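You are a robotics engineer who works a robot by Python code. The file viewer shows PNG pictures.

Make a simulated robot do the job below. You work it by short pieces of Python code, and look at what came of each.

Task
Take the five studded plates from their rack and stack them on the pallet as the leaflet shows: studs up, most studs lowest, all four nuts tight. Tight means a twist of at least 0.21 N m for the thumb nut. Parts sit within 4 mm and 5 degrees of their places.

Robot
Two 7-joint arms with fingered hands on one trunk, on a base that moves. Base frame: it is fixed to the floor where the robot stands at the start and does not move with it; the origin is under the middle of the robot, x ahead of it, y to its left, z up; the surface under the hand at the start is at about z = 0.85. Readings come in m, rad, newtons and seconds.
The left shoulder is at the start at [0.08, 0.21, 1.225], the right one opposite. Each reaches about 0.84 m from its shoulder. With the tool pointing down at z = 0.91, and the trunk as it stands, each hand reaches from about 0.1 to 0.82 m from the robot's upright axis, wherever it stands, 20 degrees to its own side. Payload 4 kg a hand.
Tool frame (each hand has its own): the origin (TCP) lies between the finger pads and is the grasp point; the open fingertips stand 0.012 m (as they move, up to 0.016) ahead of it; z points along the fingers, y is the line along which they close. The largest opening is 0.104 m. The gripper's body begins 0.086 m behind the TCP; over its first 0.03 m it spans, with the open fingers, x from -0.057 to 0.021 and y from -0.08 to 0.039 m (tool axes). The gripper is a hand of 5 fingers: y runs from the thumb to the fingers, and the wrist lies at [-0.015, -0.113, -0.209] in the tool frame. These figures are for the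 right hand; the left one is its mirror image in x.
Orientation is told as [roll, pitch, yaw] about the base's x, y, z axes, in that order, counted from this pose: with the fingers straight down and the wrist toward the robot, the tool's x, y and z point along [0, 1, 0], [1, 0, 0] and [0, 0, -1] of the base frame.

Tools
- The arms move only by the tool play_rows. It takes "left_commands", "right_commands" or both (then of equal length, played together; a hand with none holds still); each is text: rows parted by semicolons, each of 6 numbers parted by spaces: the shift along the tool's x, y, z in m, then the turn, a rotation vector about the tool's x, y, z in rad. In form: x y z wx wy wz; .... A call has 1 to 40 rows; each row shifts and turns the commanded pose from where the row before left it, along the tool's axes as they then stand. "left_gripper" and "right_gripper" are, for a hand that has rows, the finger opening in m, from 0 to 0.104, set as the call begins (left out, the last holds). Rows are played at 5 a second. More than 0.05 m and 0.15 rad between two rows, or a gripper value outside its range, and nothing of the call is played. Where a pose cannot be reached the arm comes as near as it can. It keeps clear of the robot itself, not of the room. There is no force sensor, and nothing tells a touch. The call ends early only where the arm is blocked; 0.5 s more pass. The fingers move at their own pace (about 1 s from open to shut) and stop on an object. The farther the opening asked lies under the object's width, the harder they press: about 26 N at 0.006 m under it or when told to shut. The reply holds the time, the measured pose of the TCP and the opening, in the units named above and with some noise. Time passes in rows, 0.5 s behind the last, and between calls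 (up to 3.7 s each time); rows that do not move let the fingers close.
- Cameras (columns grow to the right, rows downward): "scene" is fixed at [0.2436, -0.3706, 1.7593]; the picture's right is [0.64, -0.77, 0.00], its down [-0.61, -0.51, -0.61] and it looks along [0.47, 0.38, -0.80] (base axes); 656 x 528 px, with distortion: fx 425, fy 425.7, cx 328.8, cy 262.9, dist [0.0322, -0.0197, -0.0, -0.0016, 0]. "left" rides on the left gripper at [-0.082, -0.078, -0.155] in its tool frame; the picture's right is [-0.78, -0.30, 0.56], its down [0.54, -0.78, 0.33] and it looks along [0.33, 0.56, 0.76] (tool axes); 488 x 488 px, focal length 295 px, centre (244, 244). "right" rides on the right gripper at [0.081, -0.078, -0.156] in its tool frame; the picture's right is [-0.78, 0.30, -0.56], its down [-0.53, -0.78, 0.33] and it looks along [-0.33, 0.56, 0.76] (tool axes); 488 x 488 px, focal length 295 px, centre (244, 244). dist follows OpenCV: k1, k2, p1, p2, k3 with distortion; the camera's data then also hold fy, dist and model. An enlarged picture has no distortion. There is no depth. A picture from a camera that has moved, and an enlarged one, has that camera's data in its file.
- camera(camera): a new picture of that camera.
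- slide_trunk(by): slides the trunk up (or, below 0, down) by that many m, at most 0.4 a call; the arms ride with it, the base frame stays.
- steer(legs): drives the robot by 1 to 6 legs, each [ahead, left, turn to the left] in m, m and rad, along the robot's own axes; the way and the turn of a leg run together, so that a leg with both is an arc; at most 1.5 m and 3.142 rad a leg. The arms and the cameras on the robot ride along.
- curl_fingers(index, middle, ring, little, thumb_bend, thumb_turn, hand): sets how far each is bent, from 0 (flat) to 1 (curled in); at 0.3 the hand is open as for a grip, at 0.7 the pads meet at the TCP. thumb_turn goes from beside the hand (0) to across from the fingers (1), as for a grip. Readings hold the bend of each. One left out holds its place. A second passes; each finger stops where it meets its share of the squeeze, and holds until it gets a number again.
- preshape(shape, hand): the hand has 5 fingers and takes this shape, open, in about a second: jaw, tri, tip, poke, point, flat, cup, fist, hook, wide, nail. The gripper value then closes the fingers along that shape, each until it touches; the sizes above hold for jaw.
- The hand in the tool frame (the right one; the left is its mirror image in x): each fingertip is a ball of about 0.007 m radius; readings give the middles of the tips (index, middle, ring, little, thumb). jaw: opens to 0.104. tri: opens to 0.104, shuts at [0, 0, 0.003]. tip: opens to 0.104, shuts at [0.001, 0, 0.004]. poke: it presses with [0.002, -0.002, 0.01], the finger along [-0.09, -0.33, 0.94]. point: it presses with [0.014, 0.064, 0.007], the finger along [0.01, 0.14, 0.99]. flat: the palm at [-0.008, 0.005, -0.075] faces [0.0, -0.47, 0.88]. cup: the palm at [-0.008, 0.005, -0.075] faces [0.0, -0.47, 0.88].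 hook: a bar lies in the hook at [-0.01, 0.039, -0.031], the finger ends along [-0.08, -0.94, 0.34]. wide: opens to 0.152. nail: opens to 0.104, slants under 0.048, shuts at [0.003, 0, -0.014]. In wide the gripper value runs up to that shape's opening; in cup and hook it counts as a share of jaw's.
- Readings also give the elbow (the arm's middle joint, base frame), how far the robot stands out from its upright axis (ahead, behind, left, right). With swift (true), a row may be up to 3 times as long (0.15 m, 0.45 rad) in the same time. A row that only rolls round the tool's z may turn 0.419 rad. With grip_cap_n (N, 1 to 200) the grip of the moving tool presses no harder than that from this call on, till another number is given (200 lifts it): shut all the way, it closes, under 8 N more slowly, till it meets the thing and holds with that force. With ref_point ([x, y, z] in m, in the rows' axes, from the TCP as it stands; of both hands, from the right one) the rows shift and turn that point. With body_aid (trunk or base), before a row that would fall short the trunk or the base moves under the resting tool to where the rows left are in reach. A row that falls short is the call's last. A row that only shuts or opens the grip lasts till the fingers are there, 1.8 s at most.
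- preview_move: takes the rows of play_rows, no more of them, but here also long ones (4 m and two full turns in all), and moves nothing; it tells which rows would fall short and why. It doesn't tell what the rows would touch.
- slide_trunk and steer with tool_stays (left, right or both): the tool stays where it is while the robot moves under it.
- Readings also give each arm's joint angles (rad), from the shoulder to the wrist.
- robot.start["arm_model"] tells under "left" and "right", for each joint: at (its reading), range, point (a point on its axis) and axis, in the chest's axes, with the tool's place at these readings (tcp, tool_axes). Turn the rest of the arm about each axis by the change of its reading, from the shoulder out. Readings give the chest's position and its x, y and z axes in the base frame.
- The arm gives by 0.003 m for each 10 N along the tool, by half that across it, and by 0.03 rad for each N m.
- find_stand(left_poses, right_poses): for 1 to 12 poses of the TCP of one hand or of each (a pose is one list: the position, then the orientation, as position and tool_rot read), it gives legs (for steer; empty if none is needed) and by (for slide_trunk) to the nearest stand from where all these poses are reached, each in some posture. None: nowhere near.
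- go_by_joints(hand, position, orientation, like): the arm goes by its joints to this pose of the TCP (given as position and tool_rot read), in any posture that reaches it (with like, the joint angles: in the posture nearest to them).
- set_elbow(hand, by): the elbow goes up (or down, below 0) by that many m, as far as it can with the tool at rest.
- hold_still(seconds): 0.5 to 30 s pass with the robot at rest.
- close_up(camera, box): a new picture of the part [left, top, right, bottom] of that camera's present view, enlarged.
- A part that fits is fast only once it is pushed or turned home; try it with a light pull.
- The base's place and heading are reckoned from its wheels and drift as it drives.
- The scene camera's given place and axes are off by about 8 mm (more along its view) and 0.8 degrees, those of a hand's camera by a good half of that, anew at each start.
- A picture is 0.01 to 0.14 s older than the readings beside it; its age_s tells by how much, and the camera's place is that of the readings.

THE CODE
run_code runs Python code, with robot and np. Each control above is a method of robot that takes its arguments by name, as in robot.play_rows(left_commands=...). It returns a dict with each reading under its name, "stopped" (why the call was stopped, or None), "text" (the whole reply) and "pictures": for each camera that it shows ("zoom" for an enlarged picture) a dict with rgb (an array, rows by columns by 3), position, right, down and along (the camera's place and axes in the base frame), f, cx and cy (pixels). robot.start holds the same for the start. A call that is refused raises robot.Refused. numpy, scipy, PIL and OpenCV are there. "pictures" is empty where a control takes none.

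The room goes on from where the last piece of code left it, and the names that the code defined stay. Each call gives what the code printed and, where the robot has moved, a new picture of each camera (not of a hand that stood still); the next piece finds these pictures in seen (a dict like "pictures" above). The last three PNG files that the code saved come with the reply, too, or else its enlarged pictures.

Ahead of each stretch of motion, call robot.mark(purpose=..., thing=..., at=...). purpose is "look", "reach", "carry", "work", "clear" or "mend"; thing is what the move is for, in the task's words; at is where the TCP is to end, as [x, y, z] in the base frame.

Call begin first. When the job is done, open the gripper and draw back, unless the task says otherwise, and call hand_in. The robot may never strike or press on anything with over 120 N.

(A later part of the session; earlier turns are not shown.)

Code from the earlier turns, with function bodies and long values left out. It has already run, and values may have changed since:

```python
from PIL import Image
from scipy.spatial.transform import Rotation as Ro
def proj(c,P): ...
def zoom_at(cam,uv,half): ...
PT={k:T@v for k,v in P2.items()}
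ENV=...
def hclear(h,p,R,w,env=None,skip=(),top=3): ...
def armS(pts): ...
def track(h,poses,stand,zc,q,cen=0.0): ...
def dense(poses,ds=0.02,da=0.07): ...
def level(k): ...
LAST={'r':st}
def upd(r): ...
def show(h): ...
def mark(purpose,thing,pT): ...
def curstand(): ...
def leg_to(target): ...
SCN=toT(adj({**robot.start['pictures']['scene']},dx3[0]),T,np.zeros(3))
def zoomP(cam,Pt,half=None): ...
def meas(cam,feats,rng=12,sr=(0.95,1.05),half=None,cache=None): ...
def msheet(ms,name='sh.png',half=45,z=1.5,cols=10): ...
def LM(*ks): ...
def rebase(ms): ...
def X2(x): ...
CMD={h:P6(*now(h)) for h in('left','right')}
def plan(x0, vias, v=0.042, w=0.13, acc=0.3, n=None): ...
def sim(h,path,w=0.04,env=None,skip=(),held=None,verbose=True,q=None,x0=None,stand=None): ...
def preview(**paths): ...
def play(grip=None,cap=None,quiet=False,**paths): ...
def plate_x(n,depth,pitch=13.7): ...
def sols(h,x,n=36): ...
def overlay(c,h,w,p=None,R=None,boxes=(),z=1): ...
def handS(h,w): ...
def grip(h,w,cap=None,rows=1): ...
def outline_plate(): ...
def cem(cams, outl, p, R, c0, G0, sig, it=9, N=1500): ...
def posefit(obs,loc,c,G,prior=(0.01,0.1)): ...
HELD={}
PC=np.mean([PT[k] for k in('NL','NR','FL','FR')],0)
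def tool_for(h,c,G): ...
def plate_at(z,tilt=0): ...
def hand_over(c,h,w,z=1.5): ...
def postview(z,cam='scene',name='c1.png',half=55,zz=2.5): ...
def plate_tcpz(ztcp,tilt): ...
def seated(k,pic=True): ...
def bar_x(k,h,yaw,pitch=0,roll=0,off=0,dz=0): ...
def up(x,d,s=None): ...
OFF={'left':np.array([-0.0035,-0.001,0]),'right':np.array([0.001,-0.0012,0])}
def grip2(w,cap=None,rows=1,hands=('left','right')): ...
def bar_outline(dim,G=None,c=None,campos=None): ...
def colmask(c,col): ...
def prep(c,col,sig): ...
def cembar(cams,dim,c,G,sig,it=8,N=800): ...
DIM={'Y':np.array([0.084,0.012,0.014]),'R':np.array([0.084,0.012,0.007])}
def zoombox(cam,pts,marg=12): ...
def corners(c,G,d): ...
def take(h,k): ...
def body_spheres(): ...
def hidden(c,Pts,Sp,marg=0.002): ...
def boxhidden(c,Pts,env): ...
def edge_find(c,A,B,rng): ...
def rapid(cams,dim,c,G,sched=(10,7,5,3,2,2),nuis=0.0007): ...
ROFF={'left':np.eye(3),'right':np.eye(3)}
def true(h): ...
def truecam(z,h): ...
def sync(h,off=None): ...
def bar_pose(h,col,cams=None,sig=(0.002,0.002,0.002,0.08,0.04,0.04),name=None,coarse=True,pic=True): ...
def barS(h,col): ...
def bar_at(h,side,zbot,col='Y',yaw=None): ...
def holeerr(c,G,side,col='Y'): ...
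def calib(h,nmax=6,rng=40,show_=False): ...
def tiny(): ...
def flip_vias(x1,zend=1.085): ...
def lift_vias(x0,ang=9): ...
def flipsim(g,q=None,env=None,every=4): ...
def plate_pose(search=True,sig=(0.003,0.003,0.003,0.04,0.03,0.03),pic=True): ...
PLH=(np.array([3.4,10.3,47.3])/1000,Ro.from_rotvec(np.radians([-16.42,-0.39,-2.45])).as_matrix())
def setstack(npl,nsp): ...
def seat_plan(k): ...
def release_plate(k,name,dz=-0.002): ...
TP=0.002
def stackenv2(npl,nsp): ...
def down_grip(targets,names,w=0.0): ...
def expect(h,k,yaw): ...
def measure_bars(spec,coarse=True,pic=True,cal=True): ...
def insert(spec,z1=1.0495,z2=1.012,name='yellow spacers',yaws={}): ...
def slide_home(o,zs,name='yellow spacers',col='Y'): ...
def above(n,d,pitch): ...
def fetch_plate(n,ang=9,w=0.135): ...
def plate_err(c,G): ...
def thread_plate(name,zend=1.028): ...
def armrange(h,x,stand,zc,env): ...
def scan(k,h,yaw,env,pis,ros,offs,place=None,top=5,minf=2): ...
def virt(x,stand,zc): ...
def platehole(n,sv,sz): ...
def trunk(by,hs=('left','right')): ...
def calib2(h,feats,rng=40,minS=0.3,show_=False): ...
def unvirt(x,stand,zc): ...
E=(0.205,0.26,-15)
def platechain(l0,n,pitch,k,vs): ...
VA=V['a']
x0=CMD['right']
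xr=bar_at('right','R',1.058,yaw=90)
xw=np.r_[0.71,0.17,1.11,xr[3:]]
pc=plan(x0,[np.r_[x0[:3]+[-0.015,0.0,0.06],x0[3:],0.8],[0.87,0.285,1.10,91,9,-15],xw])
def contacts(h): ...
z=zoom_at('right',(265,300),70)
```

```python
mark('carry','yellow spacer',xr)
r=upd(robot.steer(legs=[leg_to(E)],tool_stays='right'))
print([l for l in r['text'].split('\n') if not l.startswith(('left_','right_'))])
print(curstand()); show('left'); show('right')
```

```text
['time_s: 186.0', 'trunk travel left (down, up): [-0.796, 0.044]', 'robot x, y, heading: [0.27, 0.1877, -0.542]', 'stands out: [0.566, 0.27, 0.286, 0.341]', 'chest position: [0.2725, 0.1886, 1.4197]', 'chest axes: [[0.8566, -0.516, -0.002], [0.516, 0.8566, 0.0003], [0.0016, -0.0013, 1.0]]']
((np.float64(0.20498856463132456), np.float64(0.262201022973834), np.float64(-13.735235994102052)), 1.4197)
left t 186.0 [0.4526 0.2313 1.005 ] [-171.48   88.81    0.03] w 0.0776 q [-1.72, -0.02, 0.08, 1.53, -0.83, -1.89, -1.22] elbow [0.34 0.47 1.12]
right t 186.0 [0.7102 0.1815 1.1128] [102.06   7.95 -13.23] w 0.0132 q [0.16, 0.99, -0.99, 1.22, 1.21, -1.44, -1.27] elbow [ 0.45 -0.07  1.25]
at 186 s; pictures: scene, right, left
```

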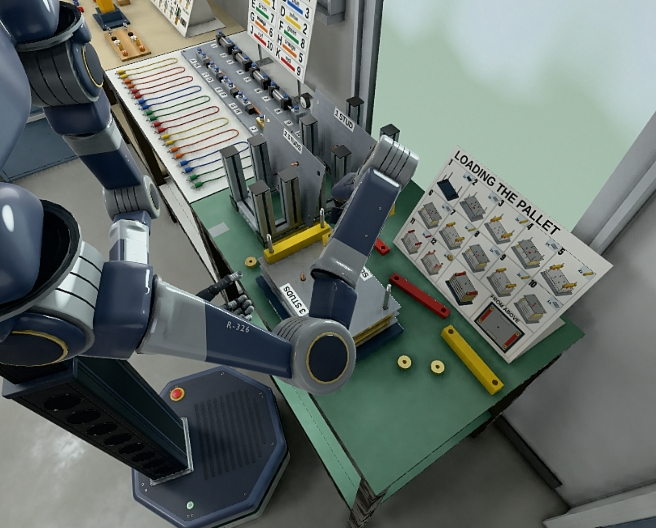

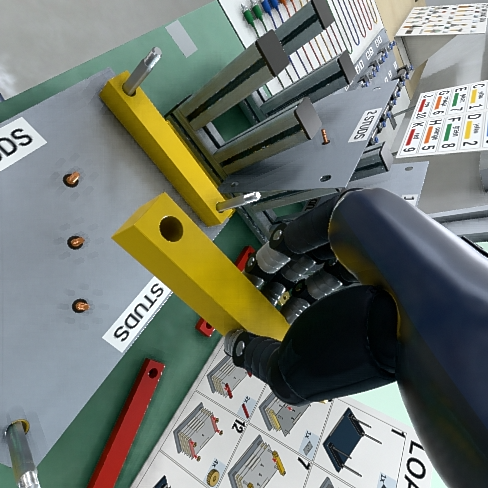

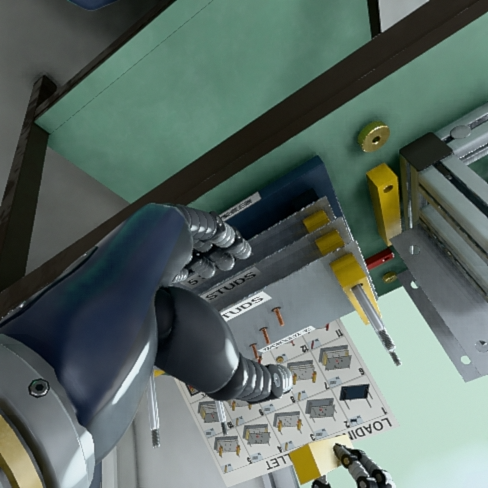

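```python
OFF['right']=np.zeros(3); ROFF['right']=np.eye(3); OFF['left']=np.zeros(3); ROFF['left']=np.eye(3)
Fr={**LM('R2a'),'P2tr':platehole(2,-1,1),'P1tr':platehole(1,-1,1)}
Fl={**LM('N1','Y2a'),'P2tr':platehole(2,-1,1),'P2br':platehole(2,-1,-1)}
m=meas('right',Fr,rng=85,sr=(0.93,1.07)); ml=meas('left',Fl,rng=70,sr=(0.93,1.07))
for mm in(m,ml):
    for k,o in mm.items(): print(k,(o['uv']-proj(o['c'],o['P'])).round(1),round(o['s'],2))
msheet([m,ml],half=60)
```

```text
R2a [ 50.8 -54.1] 0.73
P2tr [ 13.7 -55.6] 0.57
P1tr [ 8.4 39.2] 0.33
N1 [ 51.9 -41.7] 0.41
Y2a [ 51.8 -36.1] 0.65
P2tr [ 71.8 -23.1] 0.22
P2br [ 54.4 -31.8] 0.32
at 186 s; pictures: sh.png
```

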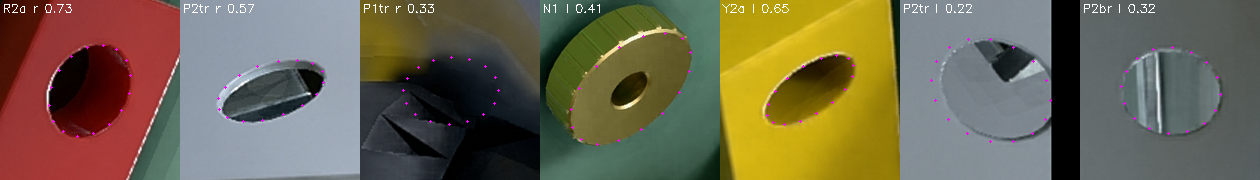

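```python
m.pop('P1tr'); ml.pop('P2tr')
for mm in(m,ml):
    for o in mm.values(): o['s']=0.5
rebase([m,ml]); Fr.pop('P1tr')
m=meas('right',Fr,rng=25); ml=meas('left',Fl,rng=25)
for mm in(m,ml):
    for k,o in mm.items(): print(k,(o['uv']-proj(o['c'],o['P'])).round(1),round(o['s'],2))
print(curstand())
for h in('left','right'): print(sync(h))
c,G=bar_pose('right','Y',cams=('right',),coarse=False); contacts('right')
```

```text
rebase [-0.0003 -0.011  -0.0182] rms 2.6212183045288295
R2a [-0.1  6.9] 0.72
P2tr [-1.8 -2.2] 0.57
N1 [0.9 1.7] 0.43
Y2a [0.8 0.5] 0.66
P2tr [7.6 3.9] 0.35
P2br [1.8 0.8] 0.31
((np.float64(0.20586145310351592), np.float64(0.2584168858695453), np.float64(-14.780198995735555)), 1.4197)
[   0.4529    0.223     1.005  -172.5258   88.8088    0.0274]
[  0.7095   0.1686   1.1128 101.0105   7.947  -13.2262]
right bar [0.7134 0.1657 1.1036] ypr [-177.78    2.53    4.42] in hand [-1.1 -2.2 10.1] [-2.3  11.55  7.53] {'n': [85], 'med': 0.25, 'out': 6, 'sd': [0.71, 0.76, 0.93, 0.32, 0.23, 0.16]} ex [[-0.0, -0.0, -0.0]]
index [ 11.4 -16.2   3.8]
middle [ -5.5 -17.9   7.2]
ring [-22.  -16.9  14.5]
little [-34.2 -19.   28.7]
thumb [ 0.1 16.8  8. ]
[0.64, 0.65, 0.68, 0.69, 0.61, 1.0]
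at 186 s; pictures: bright.png
```

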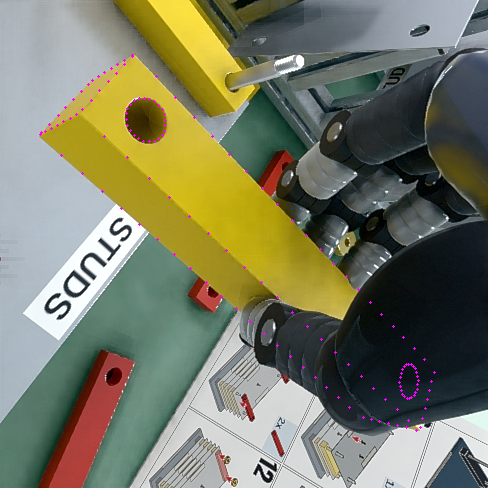

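```python
xr=bar_at('right','R',1.058,yaw=90); print(xr)
pc=plan(CMD['right'],[np.r_[up(xr,0.012)+[0.008,0.012,0,0,0,0],0.7],np.r_[xr,0.3]])
sim('right',pc,0.024,held=barS('right','Y'))
if preview(right=pc):
    mark('carry','yellow spacer',xr); play(right=pc)
    spec={'right':('R','Y',('right','scene'))}
    o=measure_bars(spec); contacts('right')
```

```text
[  0.627    0.0437   1.0816  97.8603   3.099  -11.3583]
right 9 rows; ikerr 0.0002 margins [1.23, 1.18, 1.54, 1.09, 1.61, 0.39, 1.53] 
  q [0.64, 0.75, -1.03, 1.48, 1.24, -1.61, -1.47] elbow [ 0.34 -0.13  1.19] 
   [(0.0123, 'postFR', 'held', 9), (0.0124, 'postNR', 'held', 9), (0.0986, 'pl2', 'held', 9), (0.1006, 'sp1R', 'held', 9)]
preview: every row is in reach
["right joints allow a turn about the tool's z of: [3.142, -2.269]"]
right t 188.0 [0.6273 0.043  1.0811] [ 97.9    3.33 -11.55] w 0.0132 q [0.65, 0.74, -1.03, 1.49, 1.23, -1.62, -1.47] elbow [ 0.34 -0.12  1.19]
   err mm [ 0.3 -0.7 -0.5] deg [-0.2  -0.23 -0.01]
left off [ 0.3  0.3 -0.2] [ 0.    0.07 -0.09] {'Y2a': 0.1, 'R1a': 0.6, 'N2': 0.6}
right off [-1.   1.2  0.1] [ 0.02 -0.02  0.  ] {'N3': 0.1, 'R2b': 0.1}
right bar [0.6298 0.0432 1.0706] ypr [-178.34   -0.32    0.54] in hand [-1.1 -0.9 11.2] [-2.16 12.09  5.82] {'n': [81, 15], 'med': 0.24, 'out': 18, 'sd': [0.28, 0.49, 0.95, 0.3, 0.24, 0.16]} ex [[-0.8, 0.5, 0.0], [0.0, -0.0, -0.0]]
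R hole bottoms - post tips mm [-0.5 -0.4 10.8] [-0.7  3.6 10. ]
index [ 11.1 -14.5   4.2]
middle [ -5.8 -16.4   8.5]
ring [-21.3 -15.1  15.3]
little [-34.3 -16.5  30.3]
thumb [-0.1 18.3  8.7]
[0.64, 0.65, 0.67, 0.69, 0.62, 1.0]
at 188 s; pictures: scene, right, bright.png
```

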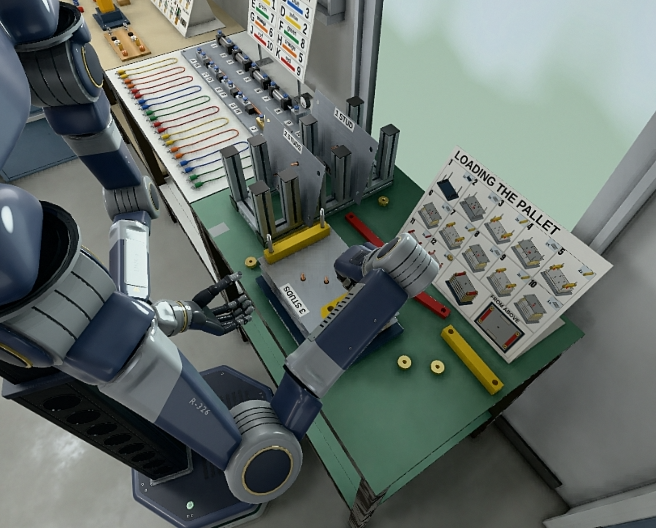

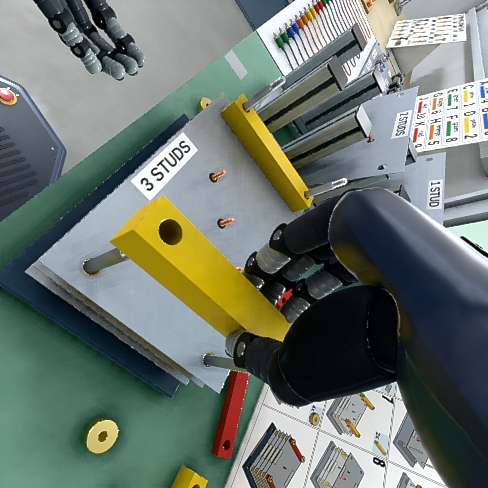

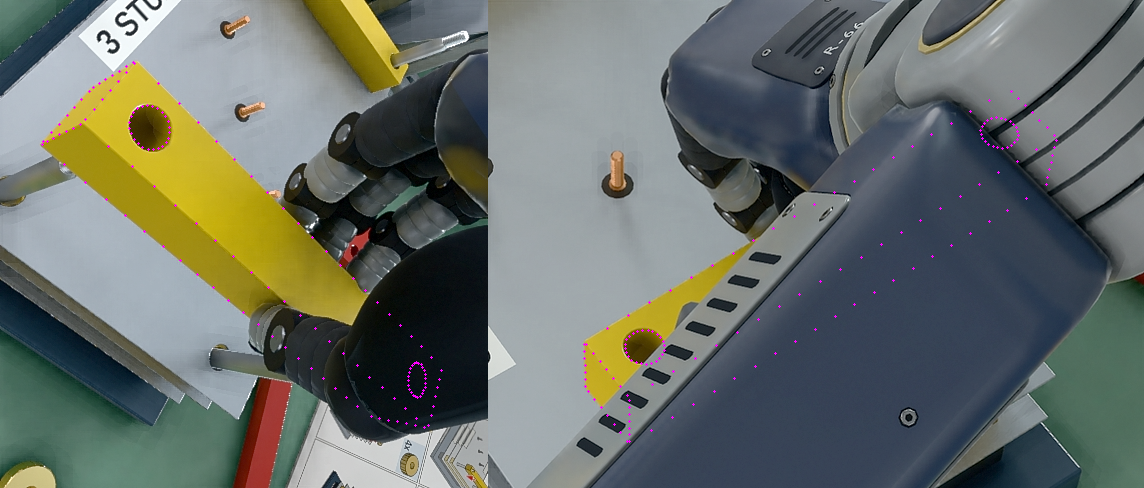

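```python
spec={'right':('R','Y',('right','left','scene'))}
o=measure_bars(spec,coarse=False,cal=False)
```

```text
right bar [0.6295 0.0424 1.0716] ypr [-178.5    -0.19    0.39] in hand [-0.9 -1.6 10.2] [-2.28 11.95  6.  ] {'n': [83, 21, 15], 'med': 0.26, 'out': 13, 'sd': [0.19, 0.31, 0.51, 0.28, 0.12, 0.08]} ex [[-0.5, 0.7, 0.0], [-0.5, -1.0, -0.5], [0.0, 0.0, 0.0]]
R hole bottoms - post tips mm [-0.8 -0.9 11.6] [-0.9  2.7 11.1]
at 188 s; pictures: bright.png
```

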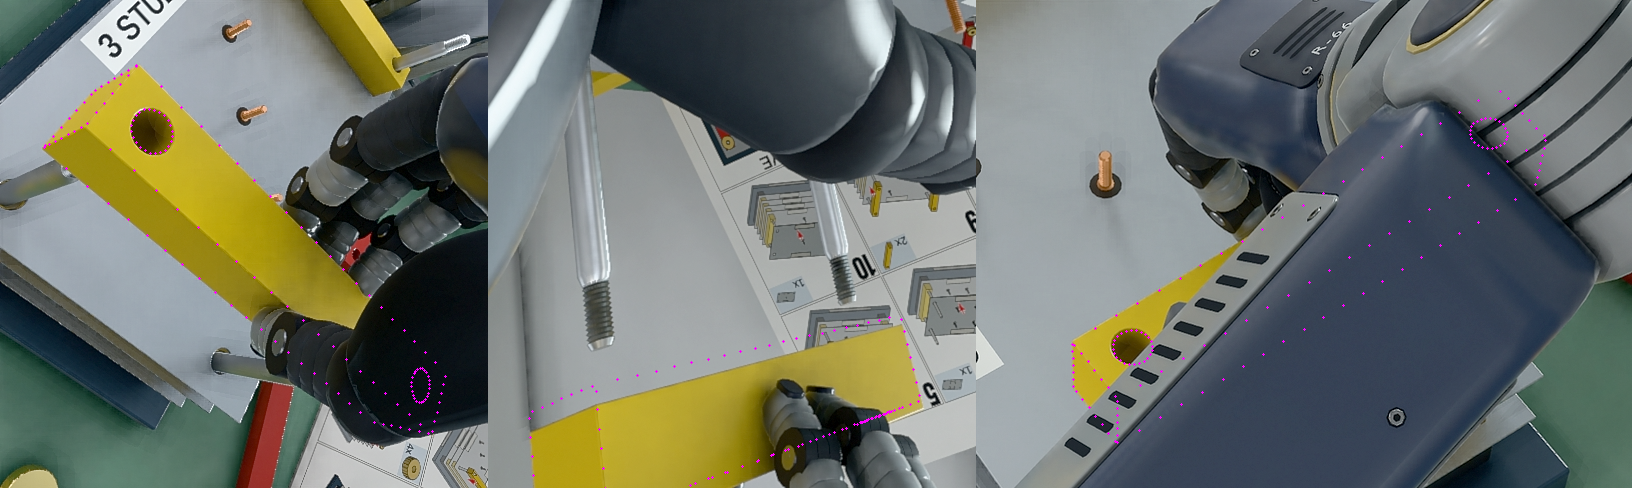

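```python
insert(spec,yaws={'right':90},name='yellow spacer')
o=measure_bars(spec,coarse=True,cal=False); contacts('right')
```

```text
["right joints allow a turn about the tool's z of: [1.745, -2.269]"]
right bar [0.6299 0.0399 1.0278] ypr [179.79  -0.52  -0.39] in hand [-1.4 -2.3  7.6] [-2.44 12.27  6.  ] {'n': [75, 83, 10], 'med': 0.28, 'out': 26, 'sd': [0.24, 0.31, 0.53, 0.23, 0.06, 0.08]} ex [[-0.9, 1.1, -0.5], [0.6, -0.3, 0.8], [0.0, -0.0, -0.0]]
R hole bottoms - post tips mm [ -0.5  -1.1 -31.7] [ -0.6  -1.7 -33. ]
index [ 10.8 -15.8   0.4]
middle [ -6.1 -17.8   4.7]
ring [-21.6 -16.5  11.7]
little [-34.5 -18.1  26.7]
thumb [ 0.5 17.   5.3]
[0.64, 0.65, 0.67, 0.69, 0.62, 1.0]
at 190 s; pictures: scene, right, bright.png
```

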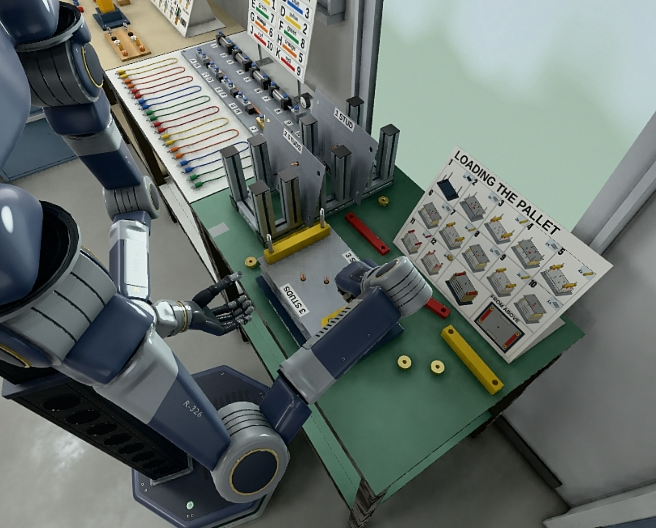

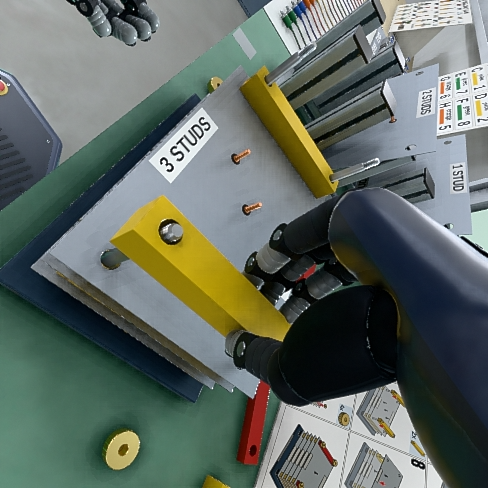

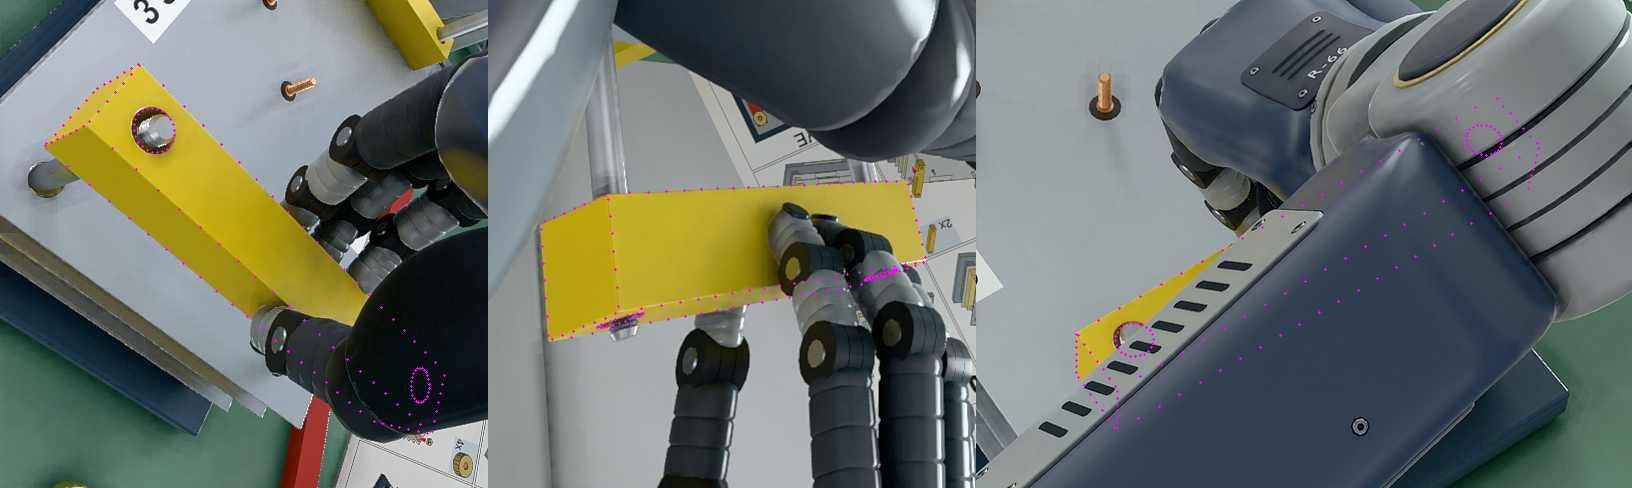

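```python
slide_home(o,level(2)+TP,name='yellow spacer')
mark('clear','yellow spacer',CMD['right']); grip2(0.040,hands=('right',))
c,G=bar_pose('right','Y',cams=('right','left'),coarse=False); print('bottom - seat',(c[2]-0.014-level(2)-TP)*1000)
HOLD={}; setstack(3,3); print([k for k in ENV if k[:2] in('sp','pl')])
print(SCN['position'])
sync('right'); x0=CMD['right']
def blocked(h,path,pts,q=None):
    sd,zc=curstand(); dn,idx=dense([X2(CMD[h])]+[X2(x) for x in path],0.012,0.05); q,e,ap=track(h,dn,sd,zc,LAST['r'][h+'_joint angles'])[-1]
    S,lab=handS(h,0.04); p,R=dn[-1]; S=S.copy(); S[:,:3]=p+S[:,:3]@R.T; Sp=np.vstack([S,armS(ap)])
    return hidden(SCN,pts,Sp,0.015),ap[3].round(2),round(e,4)
pts=np.array([np.r_[PT[k][:2],z_] for k in('NL','FL','NR','FR') for z_ in(0.99,1.08)])
for tg in([0.80,-0.12,1.02,0,0,0],[0.72,-0.18,1.02,0,0,0],[0.65,-0.22,1.02,0,0,0],[0.6,-0.25,1.0,0,0,0],[0.55,-0.22,1.0,0,0,0],[0.55,-0.2,1.0,30,0,0]):
    pr=plan(x0,[up(x0,0.03,0.5),up(x0,0.085),[0.63,-0.05,1.07,65,2,-5],tg]); print(tg,blocked('right',pr,pts))
```

```text
right [(0.0088, 'pl2', 'index'), (0.0175, 'sp1R', 'index'), (0.0251, 'postNR', 'palm')]
preview: every row is in reach
["right joints allow a turn about the tool's z of: [1.396, -2.269]"]
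right t 193.4 [0.628  0.0429 0.9823] [ 96.06   2.69 -11.62] w 0.0406 q [0.67, 0.61, -1.1, 1.3, 1.14, -1.43, -1.67] elbow [ 0.31 -0.1   1.17]
   tips [[0.0061, 0.0275, 0.0038], [-0.01, 0.0271, 0.0043], [-0.0282, 0.0272, 0.0], [-0.0416, 0.0297, -0.0128], [-0.0001, -0.0282, 0.0027]]
right bar [0.6297 0.043  0.9677] ypr [-179.74   -0.02    0.69] in hand [ 0.4 -0.7 15. ] [-1.39 11.81  5.43] {'n': [76, 0], 'med': 0.02, 'out': 7, 'sd': [0.71, 0.77, 0.93, 0.28, 0.24, 0.15]} ex [[-0.0, 0.0, -0.0], [0.0, 0.0, 0.0]]
bottom - seat -5.6630655129740175
['pl0', 'pl1', 'pl2', 'sp0L', 'sp0R', 'sp1L', 'sp1R', 'sp2L', 'sp2R']
[ 0.3411 -0.2868  1.7585]
[0.8, -0.12, 1.02, 0, 0, 0] (array([False, False, False, False,  True, False, False, False]), array([ 0.39, -0.11,  1.21]), np.float64(0.0001))
[0.72, -0.18, 1.02, 0, 0, 0] (array([False, False, False, False, False, False, False, False]), array([ 0.32, -0.12,  1.18]), np.float64(0.0001))
[0.65, -0.22, 1.02, 0, 0, 0] (array([False, False, False, False, False, False, False, False]), array([ 0.27, -0.11,  1.16]), np.float64(0.0))
[0.6, -0.25, 1.0, 0, 0, 0] (array([False, False, False, False, False, False, False, False]), array([ 0.24, -0.1 ,  1.15]), np.float64(0.0))
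[0.55, -0.22, 1.0, 0, 0, 0] (array([False, False, False, False, False, False, False, False]), array([ 0.22, -0.05,  1.13]), np.float64(0.0))
[0.55, -0.2, 1.0, 30, 0, 0] (array([False, False, False, False, False, False, False, False]), array([ 0.22, -0.09,  1.15]), np.float64(0.0001))
at 193 s; pictures: scene, right, bright.png
```

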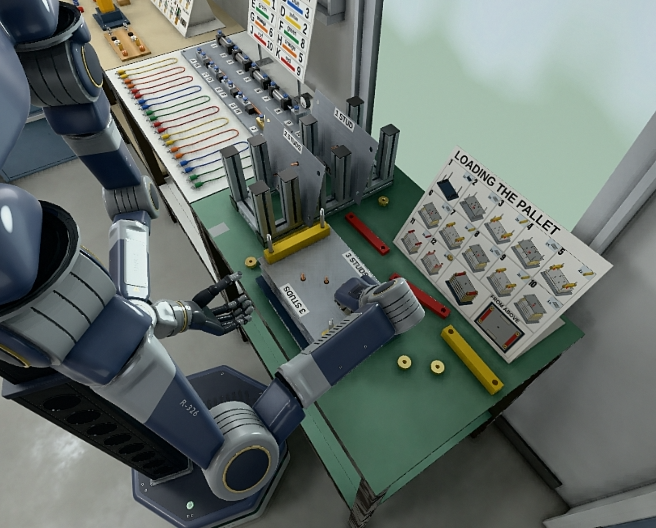

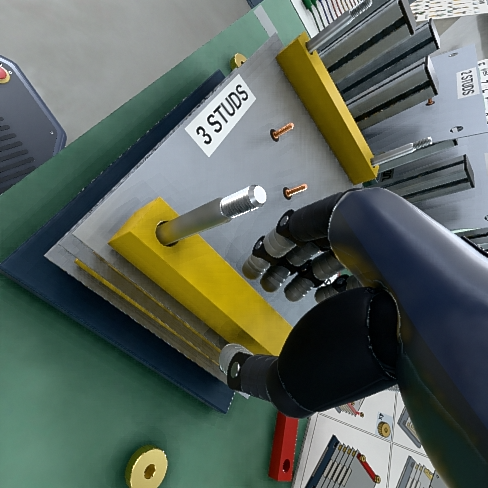

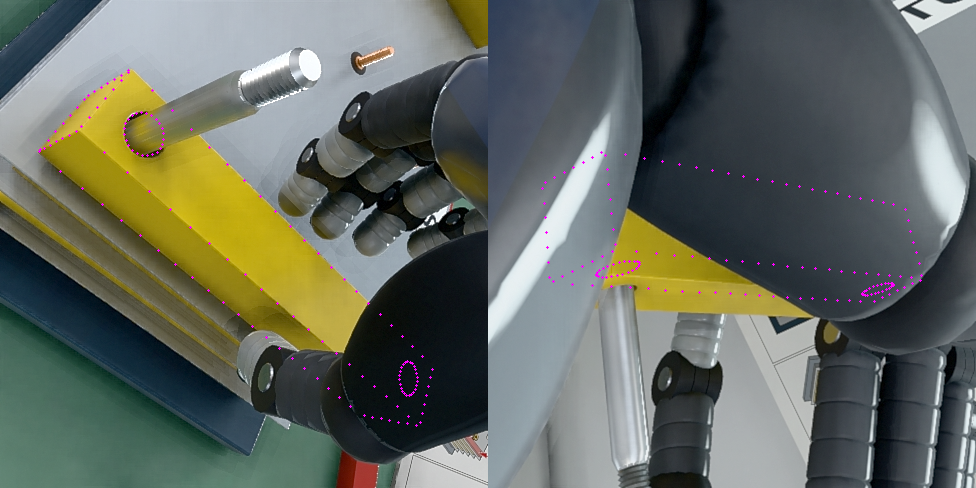

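```python
pr=plan(x0,[up(x0,0.03,0.5),up(x0,0.085),[0.645,-0.05,1.07,65,2,-5],[0.73,-0.17,1.02,0,0,0]])
sim('right',pr,0.04)
sync('left'); l0=CMD['left']; p1,p2,p3,p4=platechain(l0,2,13.7,3,VA)
q=sim('left',p1,0.06)
def armsph(h,path,w=0.04):
    sd,zc=curstand(); dn,idx=dense([X2(CMD[h])]+[X2(x) for x in path],0.012,0.05); tk=track(h,dn,sd,zc,LAST['r'][h+'_joint angles']); S,lab=handS(h,w); out=[]
    for i in range(1,len(path)+1):
        j=np.where(idx==i)[0][-1]; p,R=dn[j]; Sw=S.copy(); Sw[:,:3]=p+S[:,:3]@R.T; out.append(np.vstack([Sw,armS(tk[j][2])]))
    return out
def armgap(pl,pr):
    n=max(len(pl),len(pr)); A=armsph('left',list(pl)+[pl[-1]+1e-6*i for i in range(1,n-len(pl)+1)]); B=armsph('right',list(pr)+[pr[-1]+1e-6*i for i in range(1,n-len(pr)+1)])
    return [round(float((np.linalg.norm(a[:,None,:3]-b[None,:,:3],axis=2)-a[:,None,3]-b[None,:,3]).min()),3) for a,b in zip(A,B)]
print(armgap(p1,pr))
preview(left=p1,right=pr)
preview(left=list(p1)+list(p2)+list(p3)+list(p4),right=pr)
Q,Eb=sols('left',plate_x(2,0.052),18)
for q_,e in zip(Q,Eb): print(q_.round(2),e.round(2))
```

```text
right 19 rows; ikerr 0.0002 margins [1.06, 1.44, 1.47, 1.09, 1.66, 0.43, 1.35] 
  q [0.69, 0.71, -0.79, 1.13, 0.65, -1.04, -0.28] elbow [ 0.33 -0.12  1.18] 
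   [(0.0048, 'sp2R', 'thumb', 1), (0.0165, 'pl2', 'index', 1), (0.0235, 'sp1R', 'index', 1), (0.0287, 'postNR', 'palm', 1)]
left 33 rows; ikerr 0.0002 margins [0.15, 0.76, 1.02, 0.71, 1.66, 0.0, 0.92] 
  q [-0.35, 1.21, 1.55, 1.61, -0.88, -1.38, -1.01] elbow [0.55 0.26 1.32] 
   [(0.0322, 'P2', 'middle', 33), (0.0552, 'upL2', 'ring', 33), (0.0605, 'upR2', 'index', 33), (0.062, 'upL3', 'ring', 33)]
[0.17, 0.16, 0.144, 0.126, 0.11, 0.102, 0.114, 0.139, 0.152, 0.168, 0.179, 0.173, 0.163, 0.161, 0.164, 0.173, 0.184, 0.197, 0.21, 0.224, 0.237, 0.247, 0.257, 0.265, 0.274, 0.284, 0.291, 0.296, 0.297, 0.293, 0.288, 0.286, 0.285]
preview: every row is in reach
preview: every row is in reach
[0.04 1.82 2.55 1.58 1.89 0.53 1.51] [0.61 0.37 1.51]
[-0.14  1.65  2.27  1.58  2.01  0.76  1.66] [0.6  0.31 1.46]
[-0.28  1.44  2.03  1.58  2.16  0.97  1.82] [0.58 0.27 1.39]
[-0.36  1.21  1.8   1.58  2.32  1.17  2.  ] [0.55 0.26 1.32]
[-0.4   0.97  1.57  1.58  2.5   1.33  2.19] [0.52 0.28 1.25]
[-0.35  0.72  1.29  1.58  2.71  1.46  2.41] [0.48 0.32 1.19]
[ 1.28  0.63 -1.16  1.58 -2.64  1.42 -2.92] [0.41 0.6  1.17]
[ 1.37  0.87 -1.47  1.58 -2.44  1.28 -2.71] [0.42 0.66 1.23]
[ 1.36  1.12 -1.72  1.58 -2.26  1.1  -2.53] [0.44 0.69 1.29]
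[ 1.3   1.36 -1.94  1.58 -2.1   0.9  -2.36] [0.47 0.71 1.36]
[ 1.18  1.58 -2.18  1.58 -1.97  0.68 -2.2 ] [0.5  0.69 1.43]
[ 1.01  1.76 -2.44  1.58 -1.85  0.44 -2.05] [0.54 0.65 1.49]
[ 0.04  1.82  2.55  1.58 -1.25 -0.53 -1.63] [0.61 0.37 1.51]
[-0.14  1.65  2.27  1.58 -1.13 -0.76 -1.48] [0.6  0.31 1.46]
[-0.28  1.44  2.03  1.58 -0.99 -0.97 -1.32] [0.58 0.27 1.39]
[-0.36  1.21  1.8   1.58 -0.82 -1.17 -1.15] [0.55 0.26 1.32]
[-0.4   0.97  1.57  1.58 -0.64 -1.33 -0.95] [0.52 0.28 1.25]
[-0.35  0.72  1.29  1.58 -0.43 -1.46 -0.74] [0.48 0.32 1.19]
[-0.15  0.5   0.88  1.58 -0.2  -1.54 -0.5 ] [0.45 0.38 1.15]
[ 0.36  0.37  0.17  1.58  0.04 -1.56 -0.25] [0.43 0.45 1.13]
[ 0.98  0.44 -0.65  1.58  0.28 -1.52 -0.01] [0.41 0.53 1.14]
[ 1.28  0.63 -1.16  1.58  0.5  -1.42  0.22] [0.41 0.6  1.17]
[ 1.37  0.87 -1.47  1.58  0.71 -1.28  0.43] [0.42 0.66 1.23]
[ 1.36  1.12 -1.72  1.58  0.88 -1.1   0.62] [0.44 0.69 1.29]
[ 1.3   1.36 -1.94  1.58  1.04 -0.9   0.78] [0.47 0.71 1.36]
[ 1.18  1.58 -2.18  1.58  1.17 -0.68  0.94] [0.5  0.69 1.43]
[ 1.01  1.76 -2.44  1.58  1.29 -0.44  1.09] [0.54 0.65 1.49]
[-1.86 -0.63  1.98  1.58 -2.64  1.42 -2.92] [0.41 0.6  1.17]
[-1.77 -0.87  1.67  1.58 -2.44  1.28 -2.71] [0.42 0.66 1.23]
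[-1.78 -1.12  1.43  1.58 -2.26  1.1  -2.53] [0.44 0.69 1.29]
[-1.86 -0.63  1.98  1.58  0.5  -1.42  0.22] [0.41 0.6  1.17]
[-1.77 -0.87  1.67  1.58  0.71 -1.28  0.43] [0.42 0.66 1.23]
[-1.78 -1.12  1.43  1.58  0.88 -1.1   0.62] [0.44 0.69 1.29]
at 193 s; pictures: scene
```

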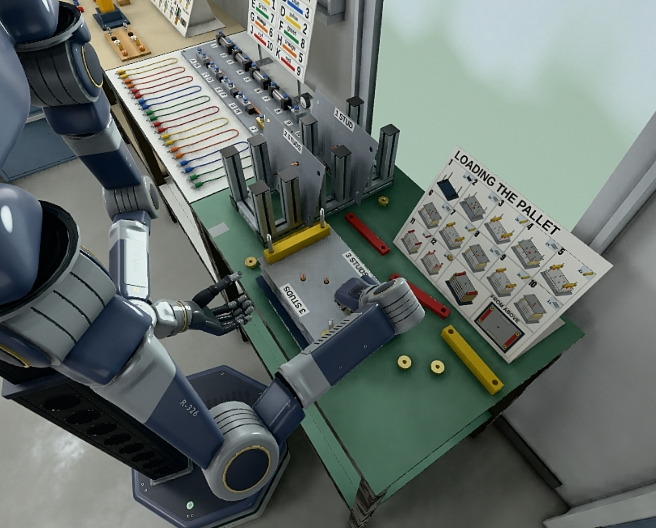

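```python
sv=CMD['left'].copy(); CMD['left']=p1[-1].copy()
flipsim(plate_x(2,0.052),q=q)
CMD['left']=sv
sd,zc=curstand(); dn,idx=dense([X2(CMD['left'])]+[X2(x) for x in p1],0.012,0.05); tk=track('left',dn,sd,zc,LAST['r']['left_joint angles'])
for i in range(1,34,3):
    j=np.where(idx==i)[0][-1]; print(i,np.round(p1[i-1][:5],2),tk[j][0].round(2),tk[j][2][3].round(2))
```

```text
1 [0.76, 0.51, 1.1, 0.5, 13.7] [-0.36, 1.2, 1.56, 1.61, -0.86, -1.37, -1.01] 0.0 [0.55 0.26 1.31] plate-arm 0.147
5 [0.75, 0.51, 1.03, 0.5, 13.7] [-0.39, 1.08, 1.69, 1.58, -0.73, -1.26, -1.05] 0.0 [0.54 0.27 1.28] plate-arm 0.147
9 [0.76, 0.51, 1.11, 0.5, 13.7] [-0.36, 1.21, 1.55, 1.63, -0.87, -1.39, -1.02] 0.0 [0.55 0.26 1.32] plate-arm 0.147
13 [0.78, 0.51, 1.23, 0.5, 13.7] [-0.29, 1.46, 1.31, 1.57, -1.12, -1.6, -0.94] 0.0 [0.58 0.27 1.38] plate-arm 0.143
17 [0.77, 0.46, 1.28, -20.53, 15.34] [-0.35, 1.54, 1.23, 1.55, -1.16, -1.78, -1.18] 0.0 [0.57 0.25 1.41] plate-arm 0.107
21 [0.75, 0.4, 1.28, -46.15, 18.18] [-0.47, 1.54, 1.21, 1.51, -1.17, -1.92, -1.45] 0.0 [0.55 0.23 1.41] plate-arm 0.074
25 [0.74, 0.34, 1.27, -70.86, 25.37] [-0.59, 1.5, 1.15, 1.39, -1.2, -1.99, -1.65] 0.0 [0.52 0.21 1.39] plate-arm 0.064
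29 [0.73, 0.28, 1.26, -94.22, 36.28] [-0.75, 1.42, 1.07, 1.29, -1.25, -2.0, -1.81] 0.0 [0.48 0.18 1.37] plate-arm 0.076
33 [0.71, 0.24, 1.25, -116.64, 48.99] [-0.96, 1.28, 0.96, 1.31, -1.29, -1.96, -2.0] 0.0 [0.42 0.17 1.32] plate-arm 0.102
37 [0.67, 0.19, 1.22, -137.25, 64.46] [-1.24, 1.04, 0.86, 1.43, -1.31, -1.87, -2.12] 0.0 [0.34 0.19 1.26] plate-arm 0.126
41 [0.63, 0.17, 1.19, -156.61, 81.48] [-1.54, 0.67, 0.8, 1.6, -1.26, -1.71, -2.11] 0.0 [0.28 0.28 1.18] plate-arm 0.141
45 [0.59, 0.17, 1.12, -174.31, 99.85] [-1.85, 0.17, 0.74, 1.6, -1.2, -1.55, -1.79] 0.0 [0.31 0.42 1.12] plate-arm 0.147
49 [0.58, 0.17, 0.96, -180.0, 99.0] [-1.82, 0.09, 0.66, 1.14, -1.19, -1.31, -1.34] 0.0 [0.32 0.44 1.12] plate-arm 0.147
1 [   0.46    0.22    1.01 -172.5    88.8 ] [-1.72 -0.02  0.09  1.55 -0.84 -1.89 -1.25] [0.34 0.47 1.12]
4 [   0.49    0.21    1.09 -172.08   88.13] [-1.63  0.04  0.17  1.78 -0.94 -1.94 -1.59] [0.34 0.45 1.12]
7 [   0.58    0.21    1.17 -158.11   79.89] [-1.36  0.39  0.36  1.81 -1.   -2.   -2.  ] [0.32 0.35 1.14]
10 [   0.64    0.22    1.2  -139.78   67.71] [-1.21  0.77  0.63  1.6  -1.11 -2.01 -2.08] [0.34 0.24 1.2 ]
13 [   0.68    0.25    1.22 -122.54   54.  ] [-1.05  1.05  0.85  1.49 -1.18 -2.01 -2.07] [0.39 0.19 1.26]
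16 [   0.7     0.29    1.22 -104.34   41.63] [-0.86  1.22  1.02  1.45 -1.19 -2.01 -1.98] [0.44 0.18 1.31]
19 [  0.72   0.33   1.22 -85.02  31.05] [-0.69  1.31  1.13  1.48 -1.14 -2.   -1.85] [0.49 0.2  1.34]
22 [  0.73   0.38   1.22 -64.93  22.07] [-0.54  1.36  1.23  1.56 -1.08 -1.96 -1.73] [0.53 0.22 1.35]
25 [  0.75   0.44   1.22 -43.55  16.9 ] [-0.4   1.4   1.29  1.6  -1.03 -1.86 -1.54] [0.56 0.25 1.36]
28 [  0.78   0.5    1.2  -21.71  14.1 ] [-0.26  1.39  1.36  1.54 -0.99 -1.68 -1.3 ] [0.58 0.28 1.36]
31 [ 0.77  0.51  1.13 -2.77 13.7 ] [-0.32  1.26  1.5   1.59 -0.91 -1.44 -1.04] [0.56 0.27 1.33]
at 193 s; pictures: none, as the robot has not moved
```

```python
mark('reach','plate with 2 studs',plate_x(2,0.052))
play(left=p1,right=pr,grip={'left':0.036})
calib('right')
for k in('L','R'):
    c=np.array([PC[0],0.2917 if k=='L' else 0.0415,level(2)+TP+0.014]); z=zoombox('scene',corners(c,np.eye(3),DIM['Y']),14)
    c2,G2,ex,info=rapid([prep(z,'Y',1.0)],DIM['Y'],c,np.eye(3)); print(k,((c2-c)*1000).round(1),Ro.from_matrix(G2).as_euler('ZYX',degrees=True).round(2),info)
z=zoomP('scene',np.r_[PC[:2],0.97],half=85); Image.fromarray(overlay(z,None,0,boxes=[ENV['sp2L'],ENV['sp2R']],z=1.3)).save('c1.png')
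calib2('left',{'P2tl':platehole(2,1,1),'P2tr':platehole(2,-1,1),'P1tr':platehole(1,-1,1),'P1tl':platehole(1,1,1),**LM('R1a','R1b','N2')},minS=0.3,show_=True)
```

```text
["left joints allow a turn about the tool's z of: [2.094, -2.618]", "right joints allow a turn about the tool's z of: [2.094, -1.047]"]
left t 200.8 [0.764  0.5122 1.1049] [ 0.89 13.92  0.11] w 0.0362 q [-0.35, 1.38, 1.7, 1.62, -1.01, -1.26, -1.11] elbow [0.57 0.26 1.36]
   err mm [-1.   1.5  1.5] deg [0.11 0.22 0.39]
right t 200.8 [ 0.731  -0.1718  1.0176] [-0.06 -0.    0.17] w 0.0408 q [0.7, 0.71, -0.79, 1.14, 0.66, -1.04, -0.29] elbow [ 0.32 -0.12  1.18]
   err mm [ 1.  -1.8 -2.4] deg [ 0.17 -0.   -0.06]
right off [-0.   1.2  0.2] [ 0.16  0.   -0.14] {'N4': 0.1, 'Y6a': 0.5, 'R2b': 0.3, 'Y6b': 0.5}
L [ 2.5  4.7 -6.9] [-0.77 -0.58  0.21] {'n': [98], 'med': 0.23, 'out': 1, 'sd': [0.45, 0.95, 1.3, 0.32, 0.32, 0.23]}
R [ 1.9  2.2 -7.6] [-0.13 -0.38 -0.11] {'n': [103], 'med': 0.25, 'out': 4, 'sd': [0.47, 0.56, 1.36, 0.25, 0.33, 0.14]}
left off [1.5 0.1 0.7] [-0.06  0.28 -0.11] {'P2tl': 0.4, 'P2tr': 0.2, 'P1tr': 0.3, 'R1a': 0.4}
at 201 s; pictures: scene, right, left, c1.png, sh.png
```

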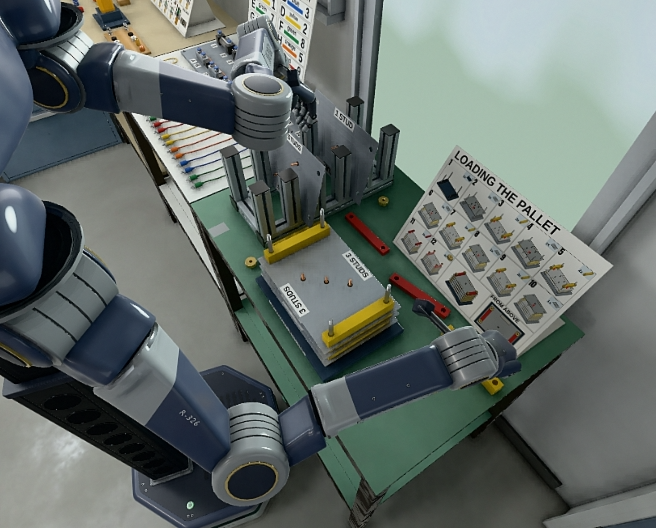

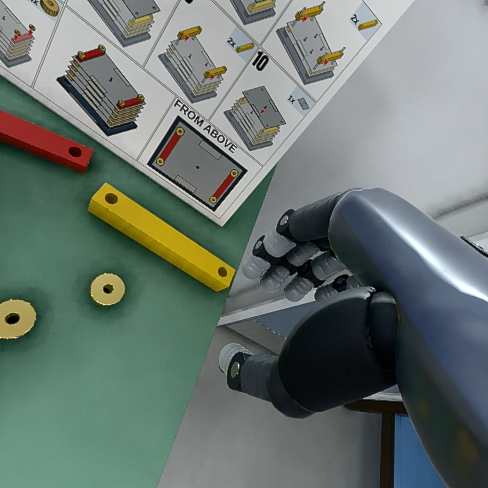

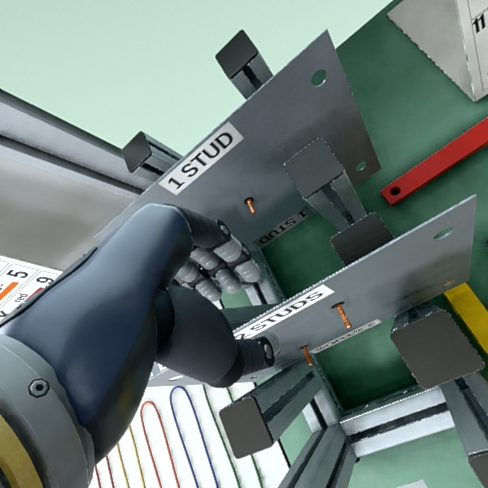

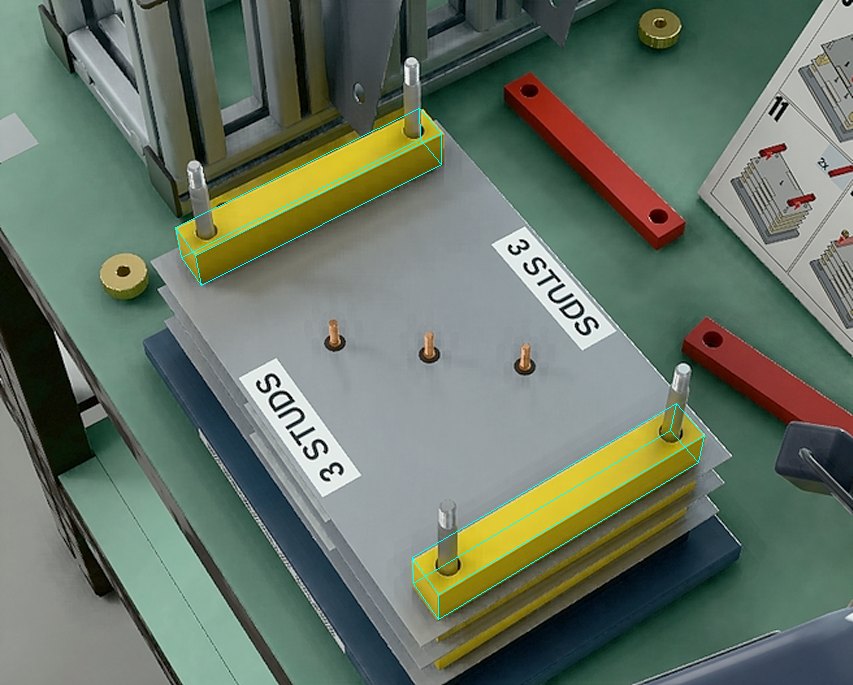

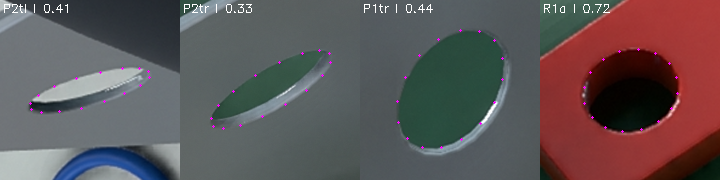

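```python
sync('left'); g=plate_x(2,0.052,13.7)
pa=plan(CMD['left'],[np.r_[g,0.5]]); sim('left',pa,0.036)
lv=lift_vias(g); chain=list(pa)+list(plan(g,lv+flip_vias(lv[-1]),w=0.135,v=0.046))
if preview(left=chain):
    mark('reach','plate with 2 studs',g); play(left=pa); grip('left',0)
    pa=fetch_plate(2); preview(left=pa)
```

```text
left 6 rows; ikerr 0.0002 margins [1.51, 0.79, 0.74, 0.96, 1.85, 0.76, 1.83] 
  q [-0.36, 1.24, 1.83, 1.58, -0.85, -1.15, -1.17] elbow [0.56 0.26 1.33] 
   [(0.0151, 'upL2', 'little', 6), (0.0162, 'P2', 'palm', 6), (0.0402, 'upR2', 'index', 6), (0.0432, 'upL3', 'ring', 6)]
preview: every row is in reach
["left joints allow a turn about the tool's z of: [2.269, -2.793]"]
left t 203.1 [0.7456 0.5085 1.0312] [ 0.4  13.12 -0.22] w 0.0362 q [-0.36, 1.24, 1.85, 1.6, -0.82, -1.15, -1.2] elbow [0.56 0.26 1.33]
   err mm [-2.4 -2.2 -2.2] deg [-0.22 -0.58 -0.1 ]
left t 205.0 [0.746  0.5083 1.0312] [ 0.24 13.18 -0.28] w 0.0003 q [-0.36, 1.24, 1.85, 1.6, -0.82, -1.15, -1.2] elbow [0.56 0.26 1.33]
   bend [0.7, 0.7, 0.7, 0.71, 0.7, 1.0] tips [[-0.0063, 0.006, 0.004], [0.0108, 0.005, 0.0044], [0.0278, 0.0049, -0.0005], [0.0431, 0.0053, -0.0119], [0.0002, -0.0071, 0.0036]]
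left 34 rows; ikerr 0.0002 margins [0.0, 0.46, 0.82, 0.92, 1.27, 0.18, 0.84] 
  q [-1.87, 0.04, 0.62, 1.51, -1.23, -1.51, -1.6] elbow [0.33 0.45 1.12] 
   [(0.0252, 'postNR', 'held', 34), (0.0337, 'postNL', 'held', 34), (0.056, 'pl2', 'held', 1), (0.0568, 'postFR', 'held', 34)]
left 34 rows; ikerr 0.0002 margins [0.0, 0.46, 0.82, 0.92, 1.27, 0.18, 0.84] 
  q [-1.87, 0.04, 0.62, 1.51, -1.23, -1.51, -1.6] elbow [0.33 0.45 1.12] 
   [(0.024, 'postFR', 'held', 34), (0.0324, 'postFL', 'held', 34), (0.0332, 'postNR', 'held', 34), (0.0416, 'postNL', 'held', 34)]
preview: every row is in reach
at 205 s; pictures: scene, left
```

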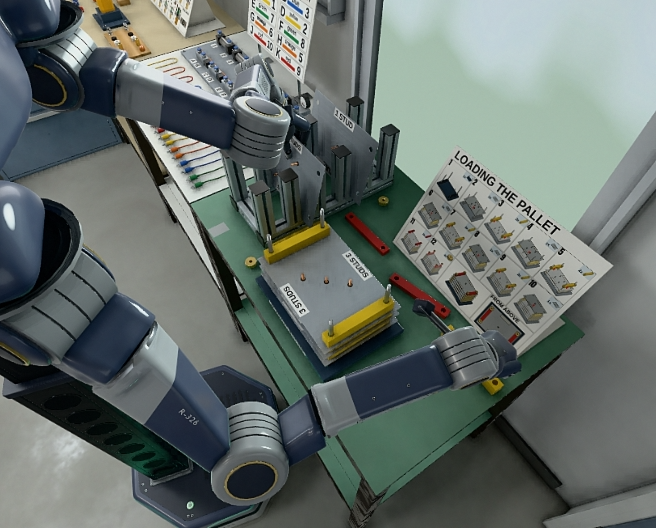

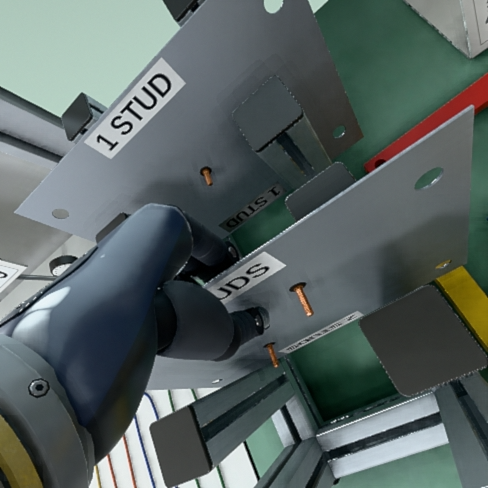

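```python
mark('carry','plate with 2 studs',pa[-1]); play(left=pa)
HELD['left']=PLH; OFF['left']=np.zeros(3); ROFF['left']=np.eye(3)
c,G,m=plate_pose()
p,R=true('left'); print(plate_at(1.056))
```

```text
["left joints allow a turn about the tool's z of: [1.571, -3.142]"]
left t 213.7 [0.5834 0.1691 1.0818] [-179.65  107.05   -2.56] w 0.0003 q [-1.88, 0.04, 0.63, 1.5, -1.25, -1.52, -1.6] elbow [0.33 0.45 1.12]
   err mm [ 0.4 -0.9 -3.2] deg [ 0.57 -0.55  0.33]
in hand [-1.5 13.1 44.9] [-16.98  -4.44  -8.64] res [0.1 0.1 0.1 0.1]
holes-posts mm {'NL': [-7.5, -1.0, 22.1], 'NR': [7.5, 1.4, 50.8], 'FL': [-7.8, 7.4, 21.8], 'FR': [7.2, 9.7, 50.6]}
[   0.5835    0.1677    1.0554 -183.1311  106.7679   -9.1676]
at 214 s; pictures: scene, left, sh.png
```

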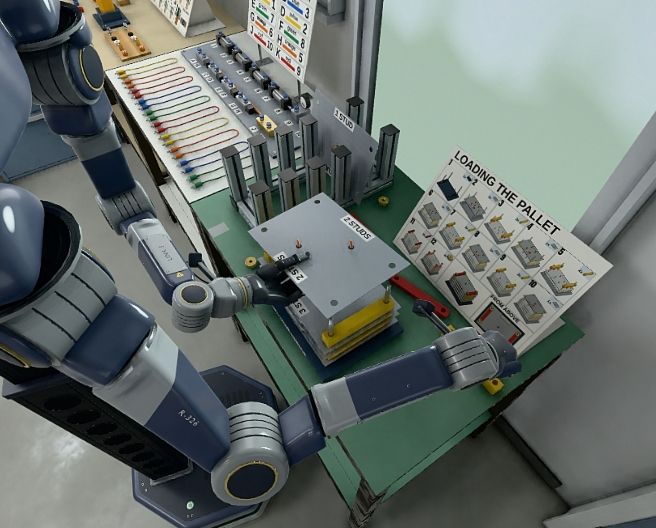

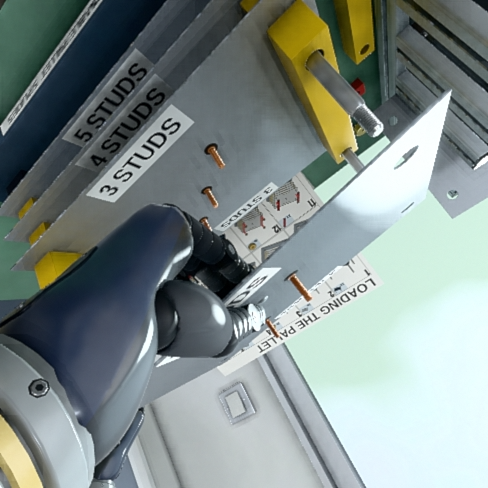

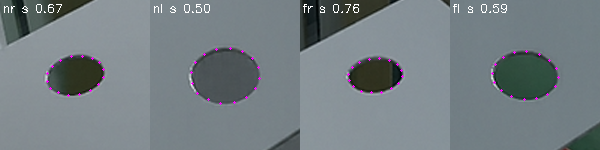

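```python
for z_ in(1.056,1.04,1.028,1.02):
    x=plate_at(z_); print(z_,x.round(4),hclear('left',*X2(x),0.002))
sv=CMD['left'].copy()
sync('left'); xs=[plate_at(1.056),plate_at(1.028)]
xb=plate_tcpz(level(3)+0.0305,7); print(xb,hclear('left',*X2(xb),0.002))
preview(left=plan(CMD['left'],xs+[xb]))
```

```text
1.056 [   0.5835    0.1677    1.0554 -183.1311  106.7679   -9.1676] [(0.0319, 'pl2', 'palm'), (0.0368, 'st1', 'ring'), (0.0418, 'st3', 'middle')]
1.04 [   0.5835    0.1677    1.0394 -183.1311  106.7679   -9.1676] [(0.0168, 'pl2', 'ring'), (0.027, 'st1', 'ring'), (0.0322, 'st3', 'index')]
1.028 [   0.5835    0.1677    1.0274 -183.1311  106.7679   -9.1676] [(0.0048, 'pl2', 'ring'), (0.0197, 'st1', 'ring'), (0.0258, 'st3', 'index')]
1.02 [   0.5835    0.1677    1.0194 -183.1311  106.7679   -9.1676] [(-0.0031, 'pl2', 'ring'), (0.015, 'st1', 'ring'), (0.0223, 'st3', 'index')]
[   0.5838    0.1677    1.0179 -184.2317   99.6963   -8.7176] [(0.0017, 'pl2', 'middle'), (0.0171, 'st1', 'ring'), (0.0241, 'st3', 'index')]
preview: every row is in reach
at 214 s; pictures: scene
```

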